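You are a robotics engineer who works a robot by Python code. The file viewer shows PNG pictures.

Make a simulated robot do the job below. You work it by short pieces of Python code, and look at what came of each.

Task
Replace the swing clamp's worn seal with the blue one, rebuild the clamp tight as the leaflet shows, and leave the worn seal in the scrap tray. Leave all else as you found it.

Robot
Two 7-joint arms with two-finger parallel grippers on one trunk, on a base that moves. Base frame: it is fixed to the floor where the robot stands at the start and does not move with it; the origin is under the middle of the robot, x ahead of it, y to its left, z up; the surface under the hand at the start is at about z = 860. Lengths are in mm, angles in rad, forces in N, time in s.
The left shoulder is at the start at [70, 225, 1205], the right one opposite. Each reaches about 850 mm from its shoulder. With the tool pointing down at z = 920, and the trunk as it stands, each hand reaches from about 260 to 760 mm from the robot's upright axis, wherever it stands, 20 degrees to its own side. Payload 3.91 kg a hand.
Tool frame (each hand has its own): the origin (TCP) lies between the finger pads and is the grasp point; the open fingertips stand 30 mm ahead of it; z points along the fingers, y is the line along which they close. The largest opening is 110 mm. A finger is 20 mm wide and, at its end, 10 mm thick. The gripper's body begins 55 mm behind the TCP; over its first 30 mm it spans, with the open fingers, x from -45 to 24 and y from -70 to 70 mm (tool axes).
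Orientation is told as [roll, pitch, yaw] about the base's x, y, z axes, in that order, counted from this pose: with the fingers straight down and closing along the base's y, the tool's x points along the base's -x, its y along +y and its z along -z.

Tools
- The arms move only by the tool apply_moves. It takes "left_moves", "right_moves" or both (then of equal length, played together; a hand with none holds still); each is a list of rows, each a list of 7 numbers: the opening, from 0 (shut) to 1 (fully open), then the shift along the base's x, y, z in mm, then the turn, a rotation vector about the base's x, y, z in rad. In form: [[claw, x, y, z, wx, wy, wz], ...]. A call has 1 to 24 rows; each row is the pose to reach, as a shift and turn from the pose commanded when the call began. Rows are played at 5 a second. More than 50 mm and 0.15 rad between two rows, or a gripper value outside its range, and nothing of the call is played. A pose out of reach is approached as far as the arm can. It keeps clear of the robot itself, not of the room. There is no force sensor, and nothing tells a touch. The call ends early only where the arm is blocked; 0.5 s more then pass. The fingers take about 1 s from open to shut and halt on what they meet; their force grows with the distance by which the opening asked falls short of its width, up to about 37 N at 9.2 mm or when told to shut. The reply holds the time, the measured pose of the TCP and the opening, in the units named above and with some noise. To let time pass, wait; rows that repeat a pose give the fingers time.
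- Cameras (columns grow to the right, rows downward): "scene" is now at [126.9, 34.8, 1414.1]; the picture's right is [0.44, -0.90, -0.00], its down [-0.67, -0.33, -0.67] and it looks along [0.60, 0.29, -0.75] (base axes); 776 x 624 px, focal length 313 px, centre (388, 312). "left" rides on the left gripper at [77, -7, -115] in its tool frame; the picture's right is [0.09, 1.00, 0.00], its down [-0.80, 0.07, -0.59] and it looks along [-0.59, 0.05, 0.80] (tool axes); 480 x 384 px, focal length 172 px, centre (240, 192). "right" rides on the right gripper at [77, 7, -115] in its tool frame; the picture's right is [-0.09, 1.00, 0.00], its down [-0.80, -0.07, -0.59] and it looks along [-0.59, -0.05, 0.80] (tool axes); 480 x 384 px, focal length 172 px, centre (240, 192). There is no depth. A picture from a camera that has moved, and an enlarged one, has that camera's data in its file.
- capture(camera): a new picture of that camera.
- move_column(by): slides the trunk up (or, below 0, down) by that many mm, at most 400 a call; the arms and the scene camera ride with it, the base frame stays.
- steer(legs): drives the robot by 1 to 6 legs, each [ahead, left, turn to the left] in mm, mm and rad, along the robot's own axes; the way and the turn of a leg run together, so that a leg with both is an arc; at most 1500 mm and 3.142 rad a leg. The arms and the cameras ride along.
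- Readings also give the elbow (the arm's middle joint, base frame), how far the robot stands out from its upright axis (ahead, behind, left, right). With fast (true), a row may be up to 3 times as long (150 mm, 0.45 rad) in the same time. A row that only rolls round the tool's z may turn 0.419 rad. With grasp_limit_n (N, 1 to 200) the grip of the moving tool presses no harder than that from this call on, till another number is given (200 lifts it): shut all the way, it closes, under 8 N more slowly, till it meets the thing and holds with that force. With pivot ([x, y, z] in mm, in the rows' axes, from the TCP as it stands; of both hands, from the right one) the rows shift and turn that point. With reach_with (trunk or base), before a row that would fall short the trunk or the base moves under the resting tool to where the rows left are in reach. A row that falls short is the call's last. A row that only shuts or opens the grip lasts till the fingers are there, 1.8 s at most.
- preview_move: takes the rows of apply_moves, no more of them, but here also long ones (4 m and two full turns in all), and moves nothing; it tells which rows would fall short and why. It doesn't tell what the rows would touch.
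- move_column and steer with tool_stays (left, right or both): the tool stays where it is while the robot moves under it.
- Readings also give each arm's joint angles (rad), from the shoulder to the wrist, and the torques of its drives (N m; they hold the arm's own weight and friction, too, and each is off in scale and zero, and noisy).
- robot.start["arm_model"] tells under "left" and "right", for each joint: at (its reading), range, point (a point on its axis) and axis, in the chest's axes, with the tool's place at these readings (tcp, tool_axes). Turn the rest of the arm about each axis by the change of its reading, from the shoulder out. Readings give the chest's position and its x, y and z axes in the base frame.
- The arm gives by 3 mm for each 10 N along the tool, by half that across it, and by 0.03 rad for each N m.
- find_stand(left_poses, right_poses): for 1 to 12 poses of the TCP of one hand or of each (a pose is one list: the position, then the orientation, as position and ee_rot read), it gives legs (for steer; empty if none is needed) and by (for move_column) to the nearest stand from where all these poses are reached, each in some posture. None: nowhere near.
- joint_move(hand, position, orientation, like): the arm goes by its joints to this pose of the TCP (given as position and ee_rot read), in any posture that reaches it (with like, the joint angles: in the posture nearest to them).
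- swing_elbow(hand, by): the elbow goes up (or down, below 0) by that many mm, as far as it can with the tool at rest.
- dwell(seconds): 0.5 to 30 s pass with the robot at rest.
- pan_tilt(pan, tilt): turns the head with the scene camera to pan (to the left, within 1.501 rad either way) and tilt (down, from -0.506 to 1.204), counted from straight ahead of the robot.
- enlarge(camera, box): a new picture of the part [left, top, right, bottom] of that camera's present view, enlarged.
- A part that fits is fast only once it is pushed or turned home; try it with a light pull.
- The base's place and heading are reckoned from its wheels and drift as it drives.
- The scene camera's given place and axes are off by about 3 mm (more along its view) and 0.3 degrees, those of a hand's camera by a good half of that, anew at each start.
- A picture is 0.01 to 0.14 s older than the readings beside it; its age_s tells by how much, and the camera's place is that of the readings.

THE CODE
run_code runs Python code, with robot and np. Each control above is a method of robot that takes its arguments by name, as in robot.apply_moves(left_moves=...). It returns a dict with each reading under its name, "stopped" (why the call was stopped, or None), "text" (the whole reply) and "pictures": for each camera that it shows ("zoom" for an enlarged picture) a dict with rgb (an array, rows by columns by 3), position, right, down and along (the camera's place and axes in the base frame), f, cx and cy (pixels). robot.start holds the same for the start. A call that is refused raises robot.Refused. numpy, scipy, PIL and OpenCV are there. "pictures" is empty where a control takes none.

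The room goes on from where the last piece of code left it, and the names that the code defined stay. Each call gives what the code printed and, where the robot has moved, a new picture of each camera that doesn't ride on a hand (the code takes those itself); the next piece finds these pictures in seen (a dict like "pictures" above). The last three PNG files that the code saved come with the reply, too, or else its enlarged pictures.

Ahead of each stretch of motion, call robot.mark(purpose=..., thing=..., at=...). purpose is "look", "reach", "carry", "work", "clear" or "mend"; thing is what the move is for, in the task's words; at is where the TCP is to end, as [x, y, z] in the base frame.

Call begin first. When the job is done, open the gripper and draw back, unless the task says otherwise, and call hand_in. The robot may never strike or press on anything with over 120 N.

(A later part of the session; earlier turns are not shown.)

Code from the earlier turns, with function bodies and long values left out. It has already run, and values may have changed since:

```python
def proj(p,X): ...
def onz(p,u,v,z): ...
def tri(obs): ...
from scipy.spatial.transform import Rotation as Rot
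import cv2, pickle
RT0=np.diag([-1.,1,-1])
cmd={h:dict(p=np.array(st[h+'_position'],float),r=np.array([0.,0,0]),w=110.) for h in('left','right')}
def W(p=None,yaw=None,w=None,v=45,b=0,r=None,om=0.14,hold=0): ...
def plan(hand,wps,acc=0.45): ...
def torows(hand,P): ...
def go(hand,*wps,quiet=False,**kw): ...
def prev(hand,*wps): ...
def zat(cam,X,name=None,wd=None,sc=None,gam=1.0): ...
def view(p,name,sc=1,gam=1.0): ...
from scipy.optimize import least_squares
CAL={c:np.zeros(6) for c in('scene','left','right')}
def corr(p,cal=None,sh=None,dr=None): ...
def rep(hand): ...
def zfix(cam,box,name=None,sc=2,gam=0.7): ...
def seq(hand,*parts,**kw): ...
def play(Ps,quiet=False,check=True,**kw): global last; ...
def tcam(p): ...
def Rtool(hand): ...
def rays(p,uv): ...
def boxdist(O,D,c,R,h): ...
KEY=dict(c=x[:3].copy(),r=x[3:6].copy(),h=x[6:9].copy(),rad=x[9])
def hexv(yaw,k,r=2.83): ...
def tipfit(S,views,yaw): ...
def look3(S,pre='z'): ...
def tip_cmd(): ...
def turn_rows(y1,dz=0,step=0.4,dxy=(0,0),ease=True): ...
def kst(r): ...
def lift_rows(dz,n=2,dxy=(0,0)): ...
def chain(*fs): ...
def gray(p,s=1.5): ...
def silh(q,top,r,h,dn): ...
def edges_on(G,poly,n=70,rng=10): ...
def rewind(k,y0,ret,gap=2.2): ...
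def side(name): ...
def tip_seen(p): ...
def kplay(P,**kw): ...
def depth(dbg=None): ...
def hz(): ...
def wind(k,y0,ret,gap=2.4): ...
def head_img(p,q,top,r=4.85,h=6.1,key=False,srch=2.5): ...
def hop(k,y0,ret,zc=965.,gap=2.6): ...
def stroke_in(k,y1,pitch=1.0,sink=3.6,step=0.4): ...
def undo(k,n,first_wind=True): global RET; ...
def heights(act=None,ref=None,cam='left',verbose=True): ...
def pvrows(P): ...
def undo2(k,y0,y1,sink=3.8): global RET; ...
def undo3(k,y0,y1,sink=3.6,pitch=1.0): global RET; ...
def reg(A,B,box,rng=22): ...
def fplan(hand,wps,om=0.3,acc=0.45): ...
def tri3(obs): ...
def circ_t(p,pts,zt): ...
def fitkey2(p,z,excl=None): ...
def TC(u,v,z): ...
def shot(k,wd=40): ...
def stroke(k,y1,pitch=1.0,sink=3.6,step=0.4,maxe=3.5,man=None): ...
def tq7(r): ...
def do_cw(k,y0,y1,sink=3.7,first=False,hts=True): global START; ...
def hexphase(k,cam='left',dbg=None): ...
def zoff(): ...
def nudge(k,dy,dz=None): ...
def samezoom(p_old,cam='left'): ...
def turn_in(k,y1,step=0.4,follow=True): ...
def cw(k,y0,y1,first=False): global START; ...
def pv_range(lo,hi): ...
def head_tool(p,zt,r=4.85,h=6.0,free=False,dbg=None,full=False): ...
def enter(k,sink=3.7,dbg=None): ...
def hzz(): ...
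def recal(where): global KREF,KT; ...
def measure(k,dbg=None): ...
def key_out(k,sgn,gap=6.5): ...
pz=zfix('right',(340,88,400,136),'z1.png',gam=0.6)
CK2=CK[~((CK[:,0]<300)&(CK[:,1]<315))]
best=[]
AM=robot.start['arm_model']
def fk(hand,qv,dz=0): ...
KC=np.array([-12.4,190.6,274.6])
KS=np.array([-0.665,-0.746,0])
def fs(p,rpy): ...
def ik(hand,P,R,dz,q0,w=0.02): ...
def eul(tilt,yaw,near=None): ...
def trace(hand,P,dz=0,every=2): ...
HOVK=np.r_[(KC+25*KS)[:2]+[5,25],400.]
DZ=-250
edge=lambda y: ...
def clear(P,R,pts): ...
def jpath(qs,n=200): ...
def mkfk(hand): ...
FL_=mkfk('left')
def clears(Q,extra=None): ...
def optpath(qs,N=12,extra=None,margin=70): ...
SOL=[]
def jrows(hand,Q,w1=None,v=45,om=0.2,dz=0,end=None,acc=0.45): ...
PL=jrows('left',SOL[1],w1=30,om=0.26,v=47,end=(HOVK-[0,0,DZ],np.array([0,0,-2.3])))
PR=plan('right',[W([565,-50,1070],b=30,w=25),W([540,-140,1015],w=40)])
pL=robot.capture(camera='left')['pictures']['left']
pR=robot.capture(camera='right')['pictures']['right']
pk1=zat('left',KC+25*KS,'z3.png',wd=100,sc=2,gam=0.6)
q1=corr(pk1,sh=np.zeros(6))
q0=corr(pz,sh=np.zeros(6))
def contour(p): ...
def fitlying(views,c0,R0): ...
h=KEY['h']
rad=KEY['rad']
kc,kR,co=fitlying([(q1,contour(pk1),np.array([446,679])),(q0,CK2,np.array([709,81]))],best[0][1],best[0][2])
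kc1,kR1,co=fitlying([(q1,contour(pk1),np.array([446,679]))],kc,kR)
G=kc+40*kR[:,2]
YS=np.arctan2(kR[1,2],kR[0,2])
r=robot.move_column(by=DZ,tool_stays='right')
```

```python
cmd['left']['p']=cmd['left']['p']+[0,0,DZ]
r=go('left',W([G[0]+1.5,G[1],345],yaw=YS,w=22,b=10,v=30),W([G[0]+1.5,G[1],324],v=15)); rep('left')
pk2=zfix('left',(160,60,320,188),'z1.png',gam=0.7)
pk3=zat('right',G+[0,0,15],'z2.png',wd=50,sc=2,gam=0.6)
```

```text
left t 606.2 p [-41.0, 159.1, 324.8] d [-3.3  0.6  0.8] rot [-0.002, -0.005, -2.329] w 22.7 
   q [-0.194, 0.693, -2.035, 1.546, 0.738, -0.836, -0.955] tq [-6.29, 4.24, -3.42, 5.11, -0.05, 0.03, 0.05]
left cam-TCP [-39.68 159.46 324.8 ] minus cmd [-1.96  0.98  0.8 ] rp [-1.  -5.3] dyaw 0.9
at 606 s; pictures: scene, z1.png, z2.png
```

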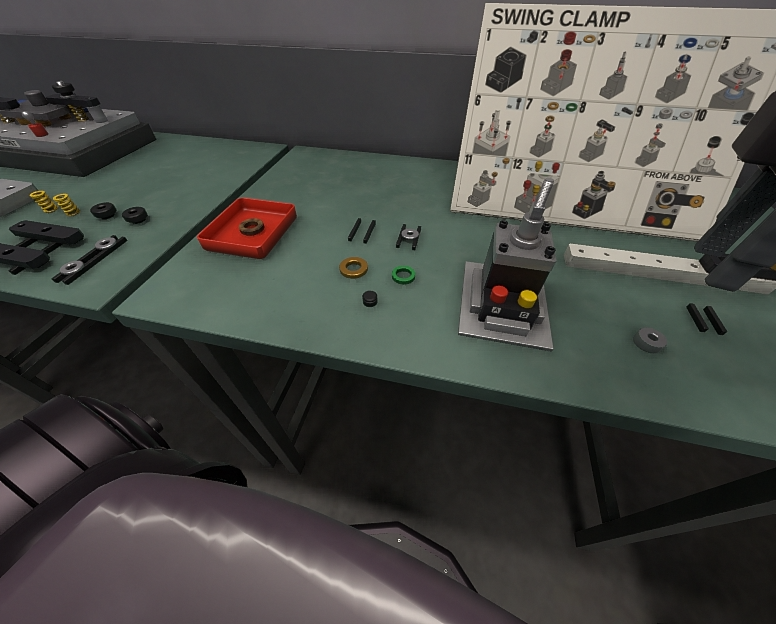

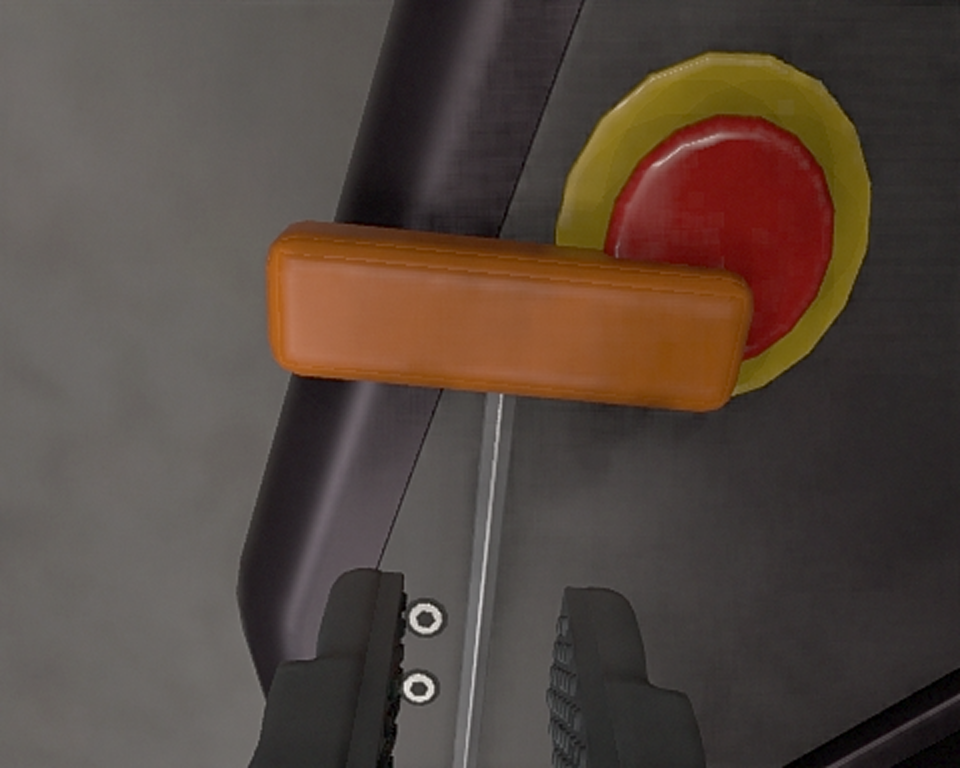

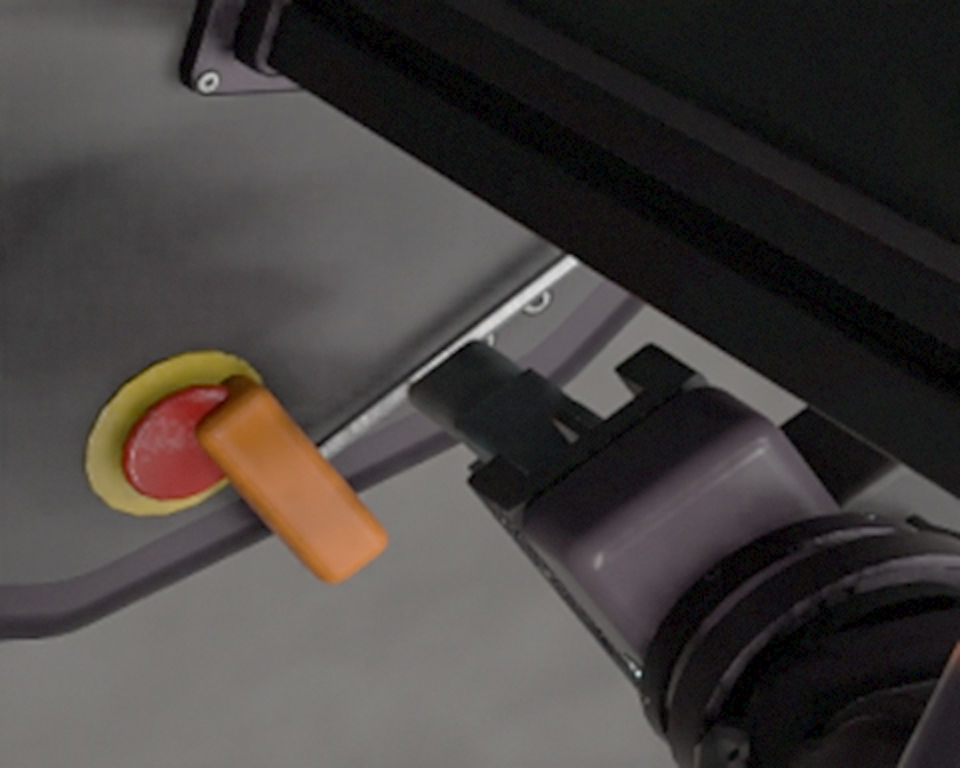

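```python
qt=tcam(pk2); R0=np.array([[0,0,-1.],[0,1,0],[1,0,0]]).T   # key x -> tool -z.., key z -> tool -x
R0=np.c_[[0,0,1.],[0,1,0],[-1,0,0]]
ct,Rt,co=fitlying([(qt,contour(pk2),None)],np.array([40,0,50.]),R0); print(ct,Rt[:,2],Rt[:,1],co)
for zt in (49,50,51): print(zt,onz(qt,500,400,zt),onz(qt,465,760,zt))
q2=corr(pk2,sh=np.zeros(6)); print('bolts',tri([(q2,426,618),(q1,438,485),(q0,524,258)]),tri([(q2,419,688),(q1,430,540),(q0,576,213)]))
c=cmd['left']['p']
for z in (300,298.5,297): prev('left',W([c[0],c[1],z],v=8))
```

```text
[41.484  1.201 51.017] [-0.998  0.02  -0.067] [ 0.026  0.996 -0.088] 57.91259966402998
49 [30.14   0.482 49.   ] [-37.566   0.621  49.   ]
50 [29.858  0.527 50.   ] [-38.264   0.666  50.   ]
51 [29.576  0.571 51.   ] [-38.962   0.711  51.   ]
bolts (array([-56.1, 154.8, 266.1]), array([1.24, 1.66, 0.65])) (array([-67.5, 143.5, 264.9]), array([1.27, 1.61, 0.68]))
4 rows: every row is in reach
4 rows: every row is in reach
4 rows: every row is in reach
at 606 s; pictures: scene
```

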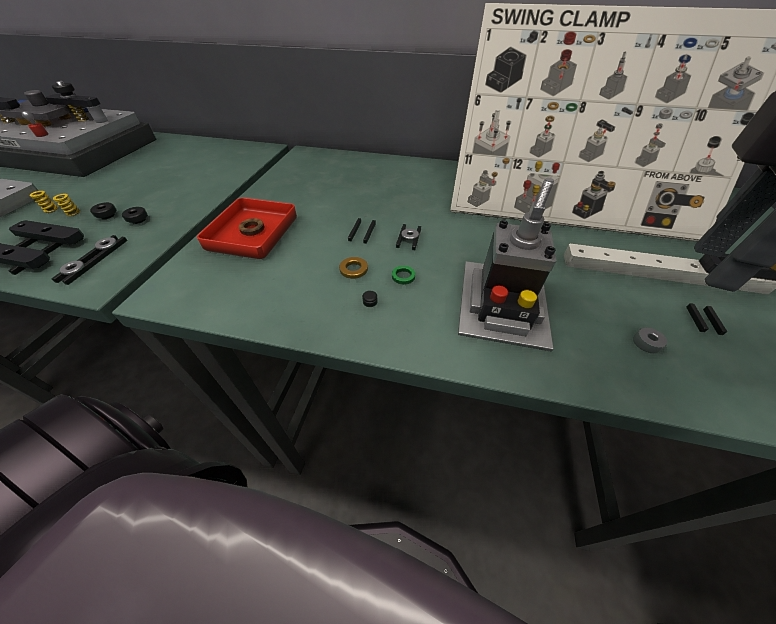

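```python
c=cmd['left']['p']; e=Rtool('left')@np.array([0.5,0.6,0]); p1=np.array([c[0]+e[0],c[1]+e[1],297.0])
r=seq('left',[W(p1,w=16,v=9)],('g',0),('g',0)); rep('left'); w=r['left_gripper_width']
pk2=zfix('left',(160,70,320,198),'z1.png',gam=0.7)
assert 1.5<w<7
r=go('left',W(p1+[0,0,30],v=10)); rep('left')
pk4=zfix('left',(160,70,320,198),'z2.png',gam=0.7)
ct,Rt,co=fitlying([(tcam(pk4),contour(pk4),None)],np.array([41,0,24.]),R0); print(ct,Rt[:,2],Rt[:,1],co)
pk3=zat('right',G+[0,0,25],'z3.png',wd=50,sc=2,gam=0.6)
```

```text
left t 608.2 p [-39.1, 158.9, 296.6] d [-2.2  0.5 -0.4] rot [0.001, -0.002, -2.329] w 4.3 
   q [-0.206, 0.646, -1.99, 1.435, 0.654, -0.791, -0.89] tq [-6.67, 3.27, -3.42, 4.72, 0.01, -0.05, 0.0]
left cam-TCP [-38.42 158.35 297.22] minus cmd [-1.48 -0.08  0.22] rp [ 2.3 -1.3] dyaw 0.4
left t 609.4 p [-38.0, 159.6, 327.1] d [-1.1  1.2  0.1] rot [-0.001, -0.004, -2.331] w 4.3 
   q [-0.197, 0.698, -2.033, 1.555, 0.75, -0.838, -0.97] tq [-6.52, 3.66, -3.92, 5.05, 0.18, -0.11, -0.04]
left cam-TCP [-38.03 158.81 326.73] minus cmd [-1.08  0.38 -0.27] rp [ 0.3 -0.3] dyaw 0.2
[42.386 -3.666 16.316] [-0.952  0.001 -0.306] [ 0.16   0.854 -0.495] 131.9646679153613
at 609 s; pictures: scene, z1.png, z2.png, z3.png
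```

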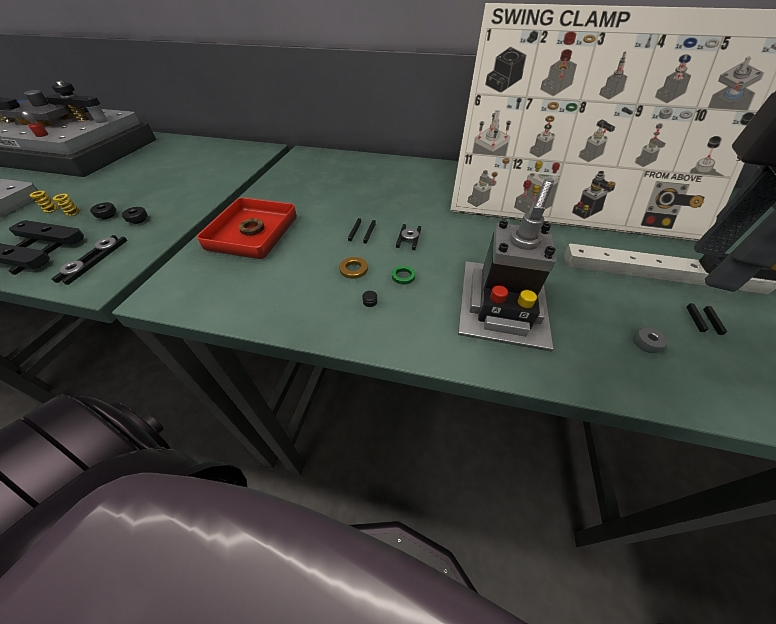

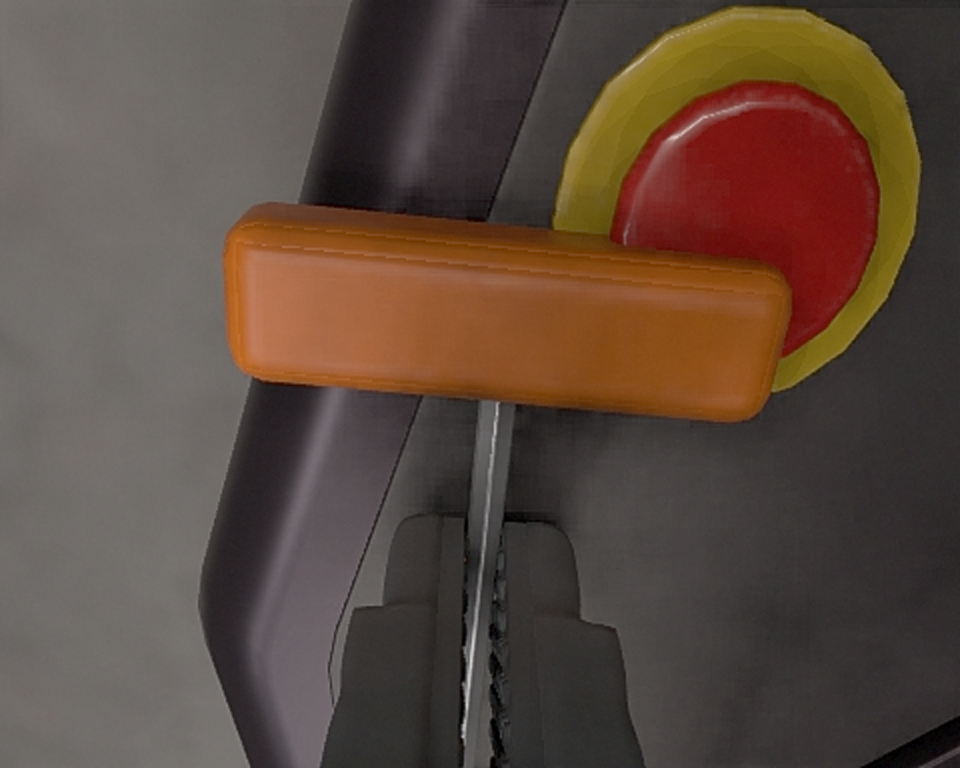

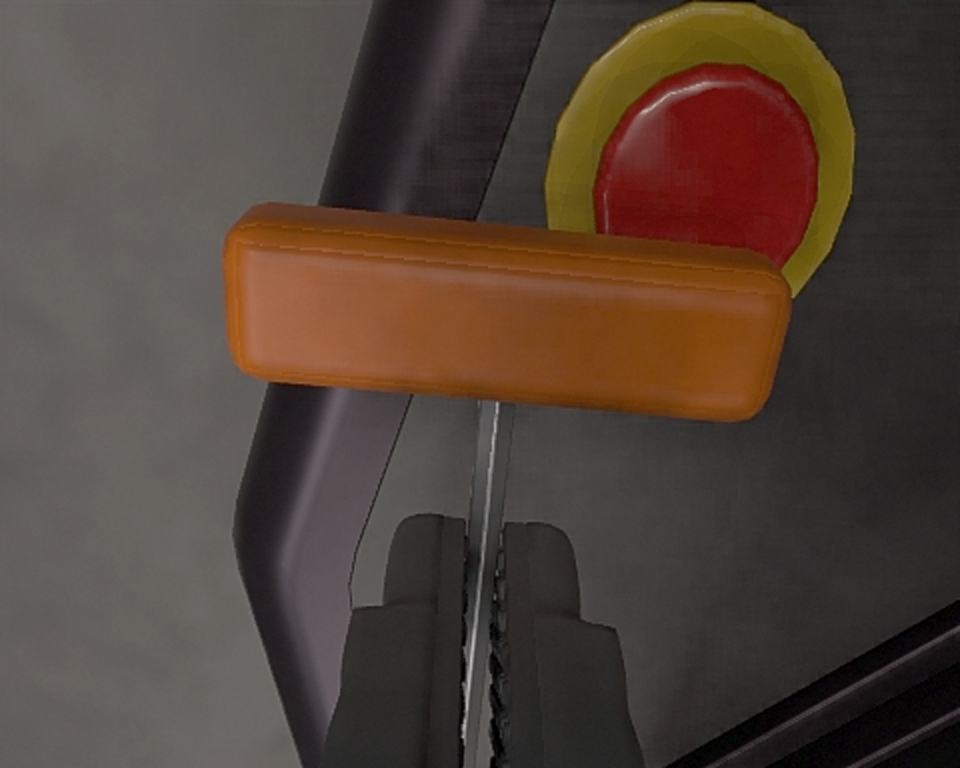

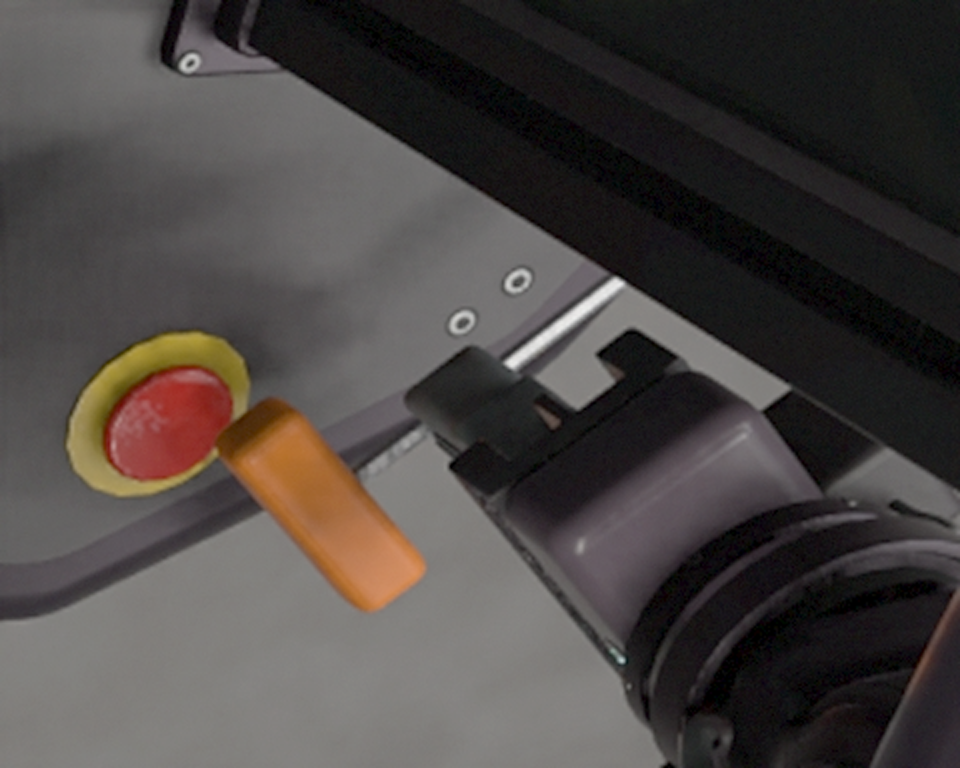

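```python
KL=np.array([41.0,0.3,23.5])   # handle centre in the left tool frame
def Rside(phi): z=np.array([np.cos(phi),np.sin(phi),0]); x=np.array([0,0,1.]); return np.c_[x,np.cross(z,x),z]
qh=np.array([-0.134,0.902,-2.173,1.861,0.979,-0.848,-1.134])
def ikm(hand,P,R,dz,q0):
    rg=np.array(AM[hand]['range']); mid=rg.mean(1); hw=(rg[:,1]-rg[:,0])/2
    def f(x):
        p,Rr,_=fk(hand,x,dz); return np.r_[(p-P)/3,Rot.from_matrix(Rr@R.T).as_rotvec()*60,0.15*((x-mid)/hw)**3,0.01*(x-q0)]
    s=least_squares(f,np.clip(q0,rg[:,0]+1e-3,rg[:,1]-1e-3),bounds=(rg[:,0],rg[:,1])); return s.x,np.abs(s.fun[:6]).max()
for HP in ([490,140,1040],[470,130,1080]):
  for phi in (-1.57,-1.2,-0.8,-0.4):
    R=Rside(phi); P=np.array(HP)-R@KL
    for q0 in ([1.0,1.2,-1.5,2.0,0,0.5,1.0],[0.8,0.8,-1.0,2.0,0,0,-1.]):
        x,e=ikm('left',P,R,0,np.array(q0)); print(HP,phi,x.round(2),round(e,2),'elbow',fk('left',x)[2][3].round(),'clear',round(clears(x[None]).min()))
```

```text
[490, 140, 1040] -1.57 [ 0.73  1.43 -1.27  1.94 -0.09  1.06 -2.19] 0.0 elbow [ 212.  511. 1165.] clear 59
[490, 140, 1040] -1.57 [ 0.71  1.43 -1.24  1.94 -0.09  1.06 -2.19] 0.0 elbow [ 211.  511. 1164.] clear 59
[490, 140, 1040] -1.2 [ 0.19  1.6  -0.98  2.17  0.36  0.69 -2.08] 0.0 elbow [ 179.  517. 1201.] clear 59
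[490, 140, 1040] -1.2 [ 0.17  1.6  -0.95  2.17  0.36  0.69 -2.08] 0.0 elbow [ 179.  517. 1201.] clear 59
[490, 140, 1040] -0.8 [ 0.07  1.62 -1.12  2.38  0.7   0.27 -2.24] 0.0 elbow [ 175.  517. 1204.] clear 59
[490, 140, 1040] -0.8 [ 0.05  1.62 -1.11  2.38  0.7   0.27 -2.24] 0.0 elbow [ 175.  517. 1204.] clear 59
[490, 140, 1040] -0.4 [-0.11  1.34 -1.17  2.5   1.01 -0.05 -2.66] 0.0 elbow [ 165.  504. 1120.] clear 64
[490, 140, 1040] -0.4 [-0.12  1.34 -1.16  2.5   1.01 -0.04 -2.66] 0.0 elbow [ 164.  504. 1120.] clear 64
[470, 130, 1080] -1.57 [ 0.53  1.53 -1.01  2.09 -0.04  1.02 -2.09] 0.0 elbow [ 190.  516. 1187.] clear 99
[470, 130, 1080] -1.57 [ 0.48  1.53 -0.96  2.09 -0.05  1.02 -2.1 ] 0.0 elbow [ 190.  516. 1186.] clear 99
[470, 130, 1080] -1.2 [ 0.08  1.76 -0.88  2.32  0.48  0.64 -2.01] 0.0 elbow [ 176.  514. 1248.] clear 99
[470, 130, 1080] -1.2 [ 0.06  1.76 -0.87  2.32  0.48  0.64 -2.01] 0.0 elbow [ 177.  514. 1249.] clear 99
[470, 130, 1080] -0.8 [-0.81  2.06 -0.45  2.51  1.18  0.16 -2.17] 0.0 elbow [ 275.  486. 1284.] clear 101
[470, 130, 1080] -0.8 [-0.81  2.06 -0.45  2.51  1.18  0.16 -2.17] 0.0 elbow [ 275.  486. 1284.] clear 101
[470, 130, 1080] -0.4 [ 1.14  1.17 -2.57  2.51  1.47 -0.04 -2.67] 5.25 elbow [ 276.  488. 1138.] clear 79
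[470, 130, 1080] -0.4 [ 1.14  1.17 -2.57  2.51  1.47 -0.04 -2.67] 5.25 elbow [ 276.  488. 1138.] clear 79
at 609 s; pictures: none, as the robot has not moved
```

```python
c=cmd['left']['p']
robot.mark(purpose='mend',thing='hex key',at=[490.,163.5,999.])
r=go('left',W([c[0]+5,c[1]+15,370],b=20,v=30),W([0,225,420],v=40))
r=robot.move_column(by=-DZ,tool_stays='right'); last=r; cmd['left']['p']=cmd['left']['p']+[0,0,-DZ]
print(r['left_position'],r['right_position'],r['left_gripper_width'],r['left_joint angles'],r['right_joint angles'],r['chest position'],cmd['left'])
HP=np.array([490,140,1040.]); RH=Rside(-np.pi/2); PH_=HP-RH@KL
qe,e=ikm('left',PH_,RH,0,np.array([0.73,1.43,-1.27,1.94,-0.09,1.06,-2.19])); qs_=np.array(r['left_joint angles'])
EXT=np.array([[-68,0,23.5],[50,36,23.5],[50,-36,23.5]])
Q,c_=optpath([qs_,(qs_+qe)/2+[-0.2,0.5,0,0.4,0,0,0],qe],extra=EXT); print(c_); P_,R_,pts=FL_(Q); cl=clears(Q,EXT).min(0)
for i in range(len(Q)): print(Q[i].round(2),P_[i].round(),R_[i][:,2].round(1),'tip',(P_[i]+R_[i]@EXT[0]).round(),'elbow',pts[3][i].round(),round(cl[i]))
EH=Rot.from_matrix(RH@RT0).as_euler('xyz'); print(EH)
pk4=zfix('left',(160,70,320,198),'z1.png',gam=0.7)
```

```text
left t 611.0 p [-2.0, 226.1, 420.7] d [-2.   1.1  0.7] rot [0.001, -0.002, -2.329] w 4.3 
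   q [-0.117, 1.063, -2.14, 1.981, 0.932, -0.787, -1.197] tq [-5.78, 6.75, -4.42, 4.98, 0.1, -0.14, -0.02]
[-2.4, 226.8, 669.9] [539.0, -139.3, 1015.1] 4.3 [-0.133, 1.066, -2.124, 1.984, 0.935, -0.784, -1.21] [2.337, 0.482, -2.258, 1.967, -1.052, 0.506, 1.353] [97.7, -9.3, 1203.8] {'p': array([  0., 225., 670.]), 'r': array([ 0.   ,  0.   , -2.329]), 'w': np.float64(0.0)}
0.6166999756397945
[-0.13  1.07 -2.12  1.98  0.94 -0.78 -1.21] [ -3. 227. 673.] [ 0. -0. -1.] tip [-49. 178. 649.] elbow [ 135.  471. 1049.] 62
[-0.09  1.27 -2.09  2.07  0.81 -0.4  -1.19] [ 41. 227. 695.] [ 0.1 -0.3 -1. ] tip [ -5. 174. 678.] elbow [ 147.  498. 1103.] 78
[-0.05  1.46 -2.05  2.15  0.68 -0.03 -1.18] [ 85. 218. 735.] [ 0.2 -0.5 -0.8] tip [ 39. 164. 727.] elbow [ 155.  513. 1157.] 79
[ 0.01  1.64 -2.    2.22  0.55  0.32 -1.17] [128. 210. 788.] [ 0.3 -0.7 -0.7] tip [ 79. 157. 789.] elbow [ 158.  517. 1208.] 72
[ 0.08  1.79 -1.92  2.28  0.44  0.65 -1.18] [169. 204. 850.] [ 0.3 -0.8 -0.4] tip [116. 155. 855.] elbow [ 156.  514. 1253.] 70
[ 0.16  1.91 -1.83  2.33  0.34  0.93 -1.19] [207. 200. 915.] [ 0.3 -0.9 -0.2] tip [148. 158. 920.] elbow [ 148.  506. 1287.] 70
[ 0.26  1.99 -1.7   2.36  0.28  1.16 -1.23] [241. 200. 974.] [ 0.2 -1.   0. ] tip [178. 165. 971.] elbow [ 137.  499. 1306.] 80
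[ 0.38  2.01 -1.56  2.36  0.25  1.29 -1.33] [ 279.  202. 1018.] [ 0.  -1.   0.1] tip [217. 174. 994.] elbow [ 126.  497. 1308.] 69
[ 0.5   1.93 -1.41  2.32  0.23  1.32 -1.5 ] [ 322.  196. 1046.] [-0.1 -1.   0.1] tip [ 271.  171. 1001.] elbow [ 127.  504. 1285.] 70
[ 0.6   1.79 -1.31  2.24  0.17  1.29 -1.7 ] [ 372.  187. 1056.] [-0.1 -1.   0.1] tip [341. 161. 997.] elbow [ 144.  514. 1248.] 91
[ 0.68  1.61 -1.24  2.11  0.07  1.21 -1.94] [ 430.  174. 1051.] [-0.1 -1.   0.1] tip [418. 146. 985.] elbow [ 175.  517. 1206.] 94
[ 0.71  1.43 -1.24  1.94 -0.1   1.06 -2.19] [490. 164. 999.] [ 0. -1. -0.] tip [490. 140. 931.] elbow [ 211.  511. 1164.] 41
[-1.571  1.571  0.   ]
at 615 s; pictures: scene, z1.png
```

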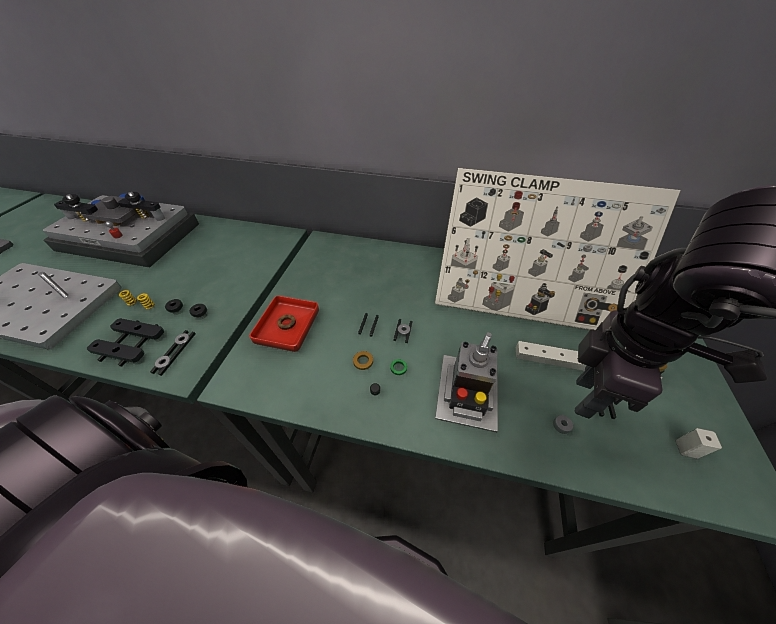

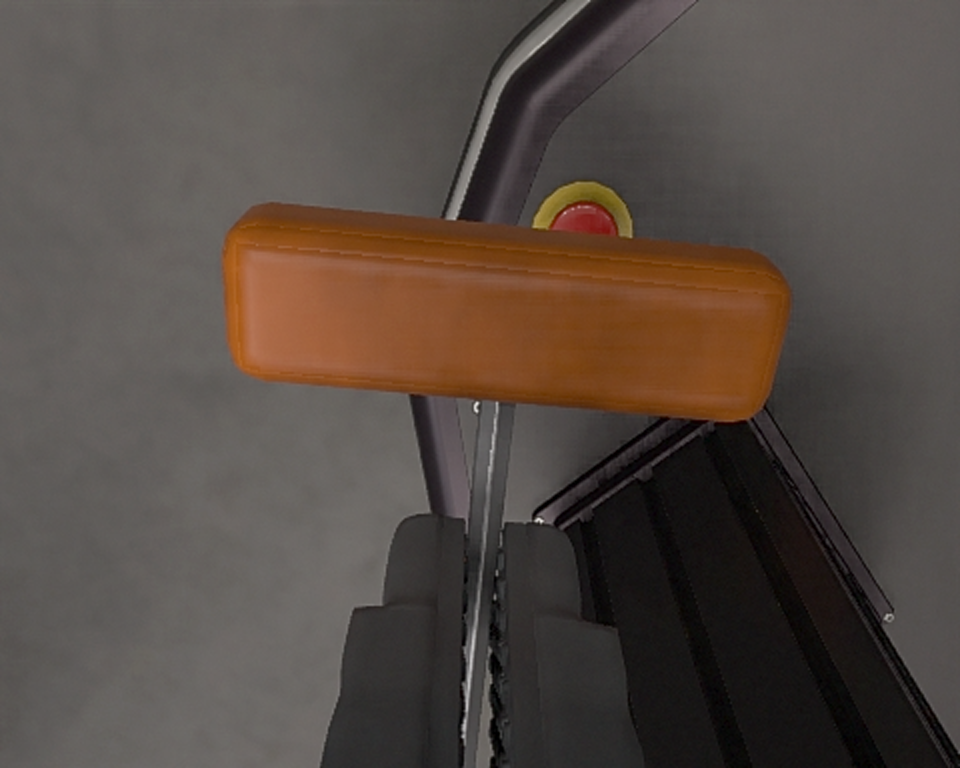

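```python
import inspect
PL=jrows('left',Q,om=0.2,end=(PH_,EH)); print(len(PL)); print(PL.round(2))
print(robot.preview_move(left_moves=torows('left',PL[:24]))['text'])
print(last['left_joint angles'])
```

```text
solution.py:74: UserWarning: Gimbal lock detected. Setting third angle to zero since it is not possible to uniquely determine all angles.
21
[[   6.81  225.7   671.94    0.04   -0.01   -2.33    0.  ]
 [  26.84  226.4   680.89    0.16   -0.06   -2.35    0.  ]
 [  57.23  223.02  702.84    0.34   -0.12   -2.39    0.  ]
 [  86.62  216.65  731.94    0.53   -0.18   -2.45    0.  ]
 [ 114.41  210.92  765.31    0.71   -0.22   -2.51    0.  ]
 [ 140.2   206.46  800.77    0.89   -0.24   -2.59    0.  ]
 [ 163.62  203.08  836.56    1.05   -0.24   -2.66    0.  ]
 [ 186.72  200.23  875.25    1.21   -0.2    -2.75    0.  ]
 [ 207.78  198.35  912.89    1.36   -0.14   -2.84    0.  ]
 [ 228.89  197.75  950.87    1.5    -0.04   -2.93    0.  ]
 [ 249.62  199.19  983.19    1.6     0.11   -3.      0.  ]
 [ 268.96  200.91 1006.05    1.65    0.28   -3.05    0.  ]
 [ 288.77  200.47 1024.24    1.69    0.47   -3.09    0.  ]
 [ 309.01  197.51 1038.29    1.73    0.67   -3.11    0.  ]
 [ 331.15  193.58 1048.3     1.76    0.86   -3.11    0.  ]
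 [ 357.1   189.18 1054.02    1.8     1.05   -3.08    0.  ]
 [ 388.7   182.81 1056.73    1.9     1.24   -2.97    0.  ]
 [ 428.68  174.04 1050.95    2.15    1.41   -2.68    0.  ]
 [ 464.19  167.91 1027.49    2.41    1.5    -2.36    0.  ]
 [ 484.03  164.65 1006.54    2.49    1.55   -2.23    0.  ]
 [ 490.3   163.5   999.     -1.57    1.57    0.      0.  ]]
every row is in reach
[-0.133, 1.066, -2.124, 1.984, 0.935, -0.784, -1.21]
at 615 s; pictures: scene
```

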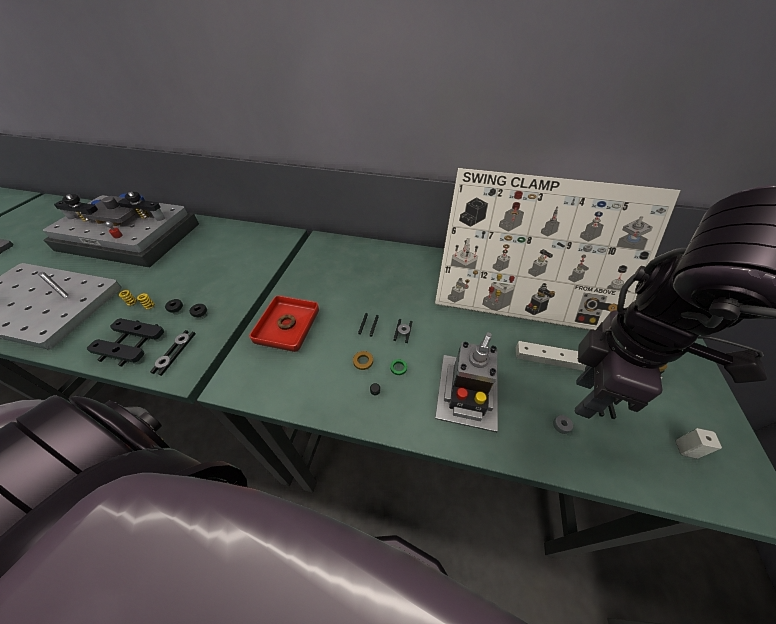

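```python
robot.mark(purpose='mend',thing='hex key',at=[float(x) for x in PH_])
r=play({'left':PL},fast=True)
print(r['text'])
pl=robot.capture(camera='left')['pictures']['left']; pl['cam']='left'; view(pl,'a1.png',2,0.7)
pr=robot.capture(camera='right')['pictures']['right']; pr['cam']='right'; view(pr,'a2.png',2,0.7)
ps=zat('scene',HP-[0,0,40],'a3.png',wd=200,gam=0.7)
```

```text
left t 620.4 p [488.4, 164.6, 1000.1] d [-1.9  1.1  1.1] rot [2.058, 1.569, -2.656] w 4.3 
   q [0.456, 1.433, -0.955, 1.96, -0.164, 1.065, -2.218] tq [7.99, 9.7, 7.72, 2.21, 1.51, 0.59, 0.05]
t: 620.4
left_position: [488.4, 164.6, 1000.1]
left_ee_rot: [2.058, 1.569, -2.656]
left_gripper_width: 4.3
left_joint angles: [0.456, 1.433, -0.955, 1.96, -0.164, 1.065, -2.218]
left_joint torques: [7.99, 9.7, 7.72, 2.21, 1.51, 0.59, 0.05]
left_elbow: [200.9, 507.4, 1158.5]
right_position: [539.3, -139.2, 1015.8]
right_ee_rot: [0.001, -0.002, 1.603]
right_gripper_width: 39.6
right_joint angles: [2.34, 0.485, -2.257, 1.976, -1.054, 0.504, 1.356]
right_joint torques: [13.84, -1.64, 6.29, -3.35, -0.15, -0.15, -0.24]
right_elbow: [369.0, -361.3, 1386.0]
left joints allow a turn about the tool's z of: [0.698, -5.585]
trunk travel left (down, up): [-700.0, 240.0]
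robot x, y, heading: [96.0, -11.6, -0.001]
stands out: [501.0, 265.0, 590.0, 426.0]
chest position: [100.4, -10.0, 1202.9]
chest axes: [[1.0, -0.0007, -0.0035], [0.0007, 1.0, -0.0011], [0.0035, 0.0011, 1.0]]
head pan, tilt: [0.454, 0.838]
at 620 s; pictures: scene, a1.png, a2.png, a3.png
```

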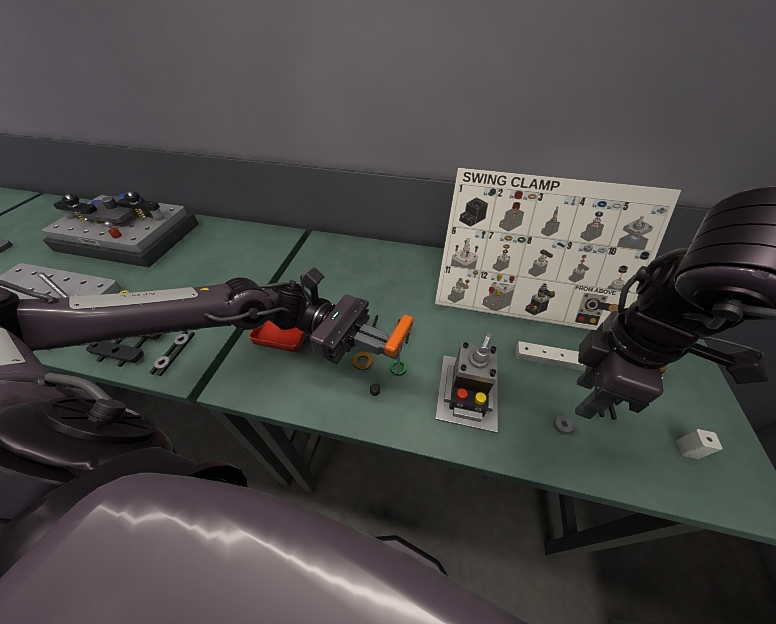

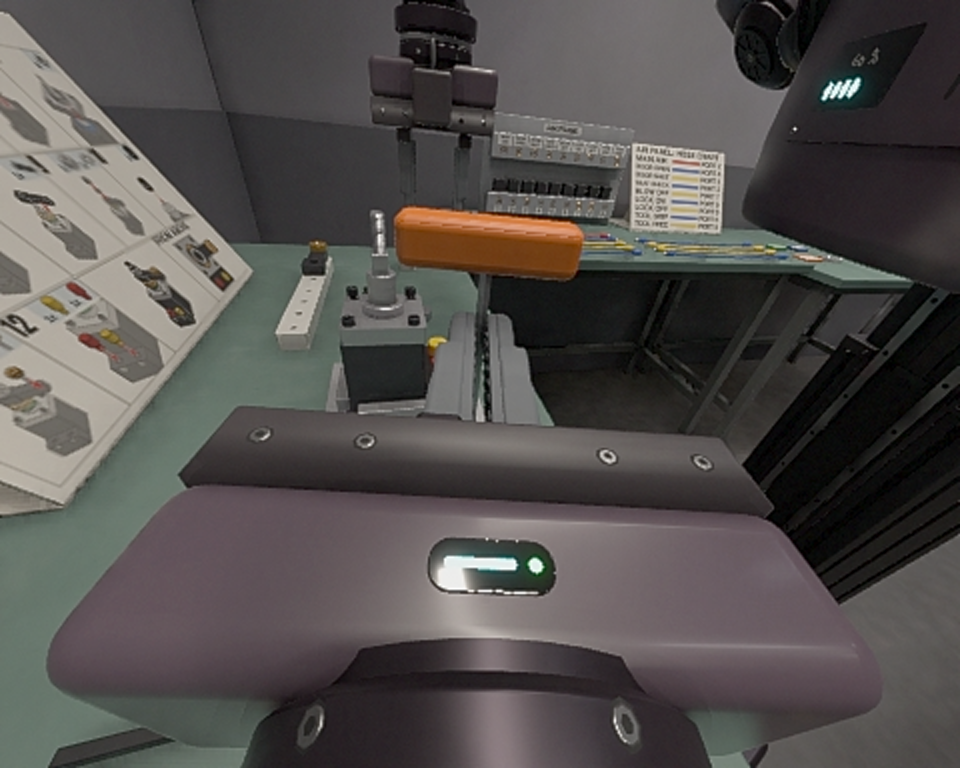

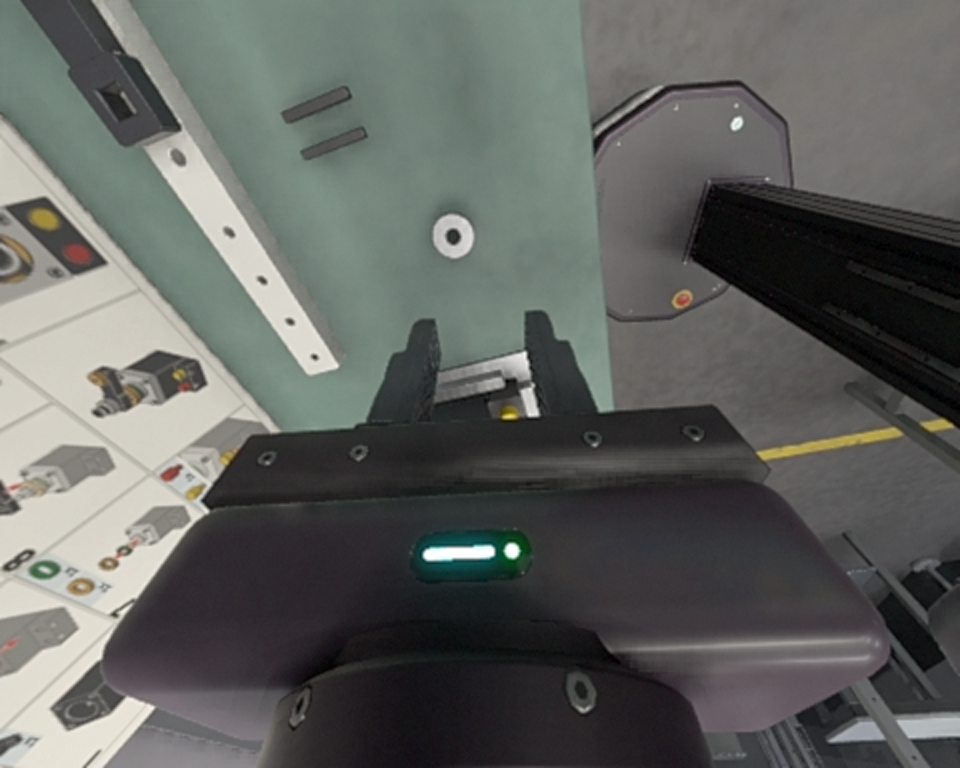

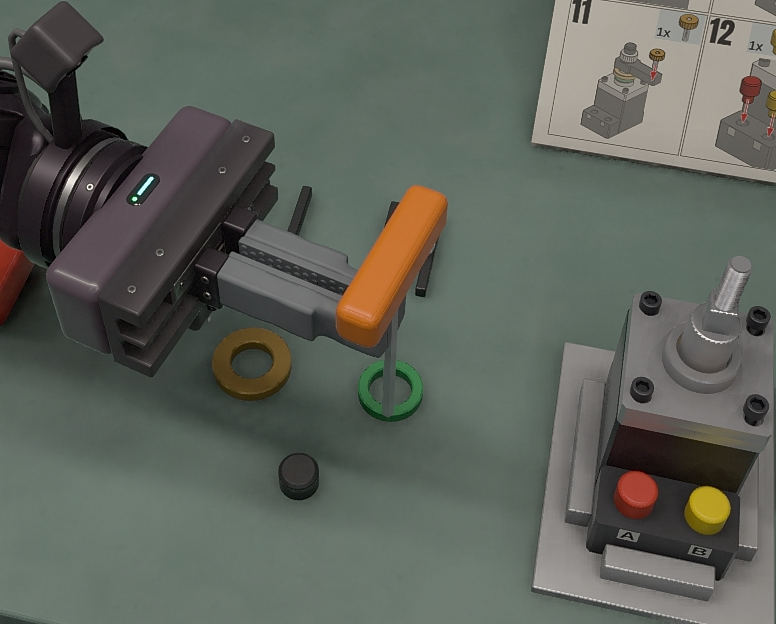

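```python
print(KEY, CAL)
hl=zat('left',HP,'a1.png',wd=130,sc=2,gam=0.7)
hs=zat('scene',HP-[0,0,50],'a2.png',wd=130,sc=1,gam=0.7)
```

```text
{'c': array([ 610.924, -351.695,  974.47 ]), 'r': array([0.003, 0.006, 0.233]), 'h': array([ 8.797, 35.853, 10.056]), 'rad': np.float64(4.961436902379918)} {'scene': array([ 2.385,  0.902,  2.759,  0.003, -0.003, -0.005]), 'left': array([-0.04 , -0.169,  1.328, -0.004,  0.001, -0.002]), 'right': array([-0.874,  0.049, -0.811, -0.001,  0.002, -0.002])}
at 620 s; pictures: a1.png, a2.png
```

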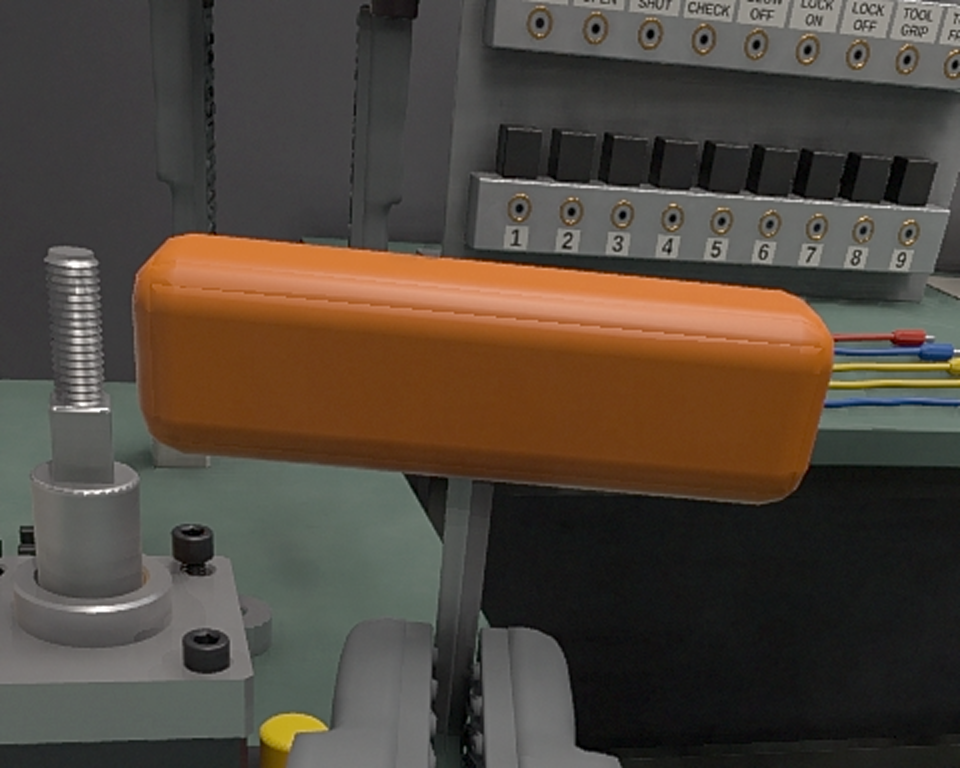

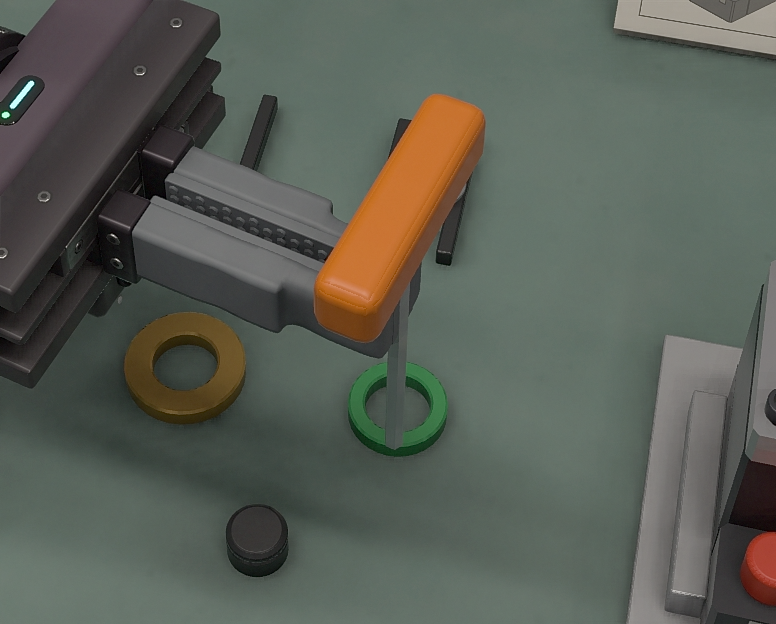

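```python
h=KEY['h']; rad=KEY['rad']
def contour2(p,thr=0.3):
    im=cv2.GaussianBlur(p['rgb'],(0,0),0.8).astype(float); s=(im[...,0]-im[...,2])/(im[...,0]+im[...,2]+10)
    m=((s>thr*0.6)&(im[...,0]>im[...,1]*1.18)).astype(np.uint8); m=cv2.morphologyEx(m,cv2.MORPH_OPEN,np.ones((15,15),np.uint8))
    cs,_=cv2.findContours(m,cv2.RETR_EXTERNAL,cv2.CHAIN_APPROX_NONE); c=max(cs,key=cv2.contourArea)[:,0]+0.5
    H,Wd=m.shape; c=c[(c[:,0]>3)&(c[:,0]<Wd-3)&(c[:,1]>3)&(c[:,1]<H-3)]; return c[::max(1,len(c)//70)]
R0=np.c_[[0,1.,0],[1.,0,0],[0,0,-1.]]; print(np.linalg.det(R0))
ql=corr(hl,sh=np.zeros(6)); qs=corr(hs,sh=np.zeros(6))
for vs in ([(ql,contour2(hl),None)],[(qs,contour2(hs),np.array([394,444.]))],[(ql,contour2(hl),None),(qs,contour2(hs),np.array([394,444.]))]):
    c,R,cost=fitlying(vs,HP,R0); print(c.round(2),'shaft',R[:,2].round(3),'handle',R[:,1].round(3),'tip',(c+108.8*R[:,2]).round(1),round(cost,1))
KC,KR=c,R
```

```text
1.0
[ 489.55  135.87 1039.28] shaft [-0.006  0.025 -1.   ] handle [ 1.    -0.008 -0.006] tip [488.9 138.6 930.5] 3.6
[ 489.16  136.08 1038.51] shaft [-0.011 -0.012 -1.   ] handle [ 1.     0.007 -0.011] tip [488.  134.8 929.7] 1.7
[ 489.34  135.86 1039.24] shaft [-0.005 -0.006 -1.   ] handle [ 1.     0.005 -0.005] tip [488.8 135.2 930.4] 18.0
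at 620 s; pictures: none, as the robot has not moved
```

```python
GP=np.array([KC[0]+9.5+1.0,KC[1]-0.7,KC[2]+4+0.5])
robot.mark(purpose='reach',thing='hex key',at=[float(x) for x in GP])
wps=[W((530,-70,1085),yaw=2.1,b=50),W((GP[0],GP[1],1092),yaw=np.pi+0.003,w=38)]
P=fplan('right',wps,om=0.2); print(len(P)); print(P.round(1)[:,[0,1,2,5,6]])
r=play({'right':P},fast=True); rep('right')
hr=zat('right',KC,'a1.png',wd=130,sc=2,gam=0.7)
hl=zat('left',KC+[0,0,20],'a2.png',wd=160,sc=2,gam=0.7)
```

```text
10
[[ 539.1 -133.8 1021.2    1.6   40. ]
 [ 536.4 -115.1 1039.9    1.8   40. ]
 [ 532.4  -86.7 1065.3    2.    40. ]
 [ 527.6  -53.8 1081.3    2.2   39.8]
 [ 522.1  -16.5 1086.8    2.4   39.5]
 [ 516.4   22.5 1088.2    2.6   39.1]
 [ 510.6   61.6 1089.5    2.8   38.7]
 [ 505.   100.2 1090.8    3.    38.3]
 [ 501.1  126.4 1091.7    3.1   38.1]
 [ 499.8  135.2 1092.     3.1   38. ]]
right t 623.5 p [498.9, 135.6, 1092.9] d [-0.9  0.4  0.9] rot [-0.003, 0.002, -3.134] w 38.8 
   q [2.334, -0.246, -1.899, 1.395, -1.162, 0.812, 0.112] tq [12.84, 6.45, 5.45, -4.77, -0.04, -0.25, -0.2]
right cam-TCP [ 499.78  137.1  1092.34] minus cmd [-0.06  1.94  0.34] rp [-1.7 -1.6] dyaw 1.9
at 624 s; pictures: scene, a1.png, a2.png
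```

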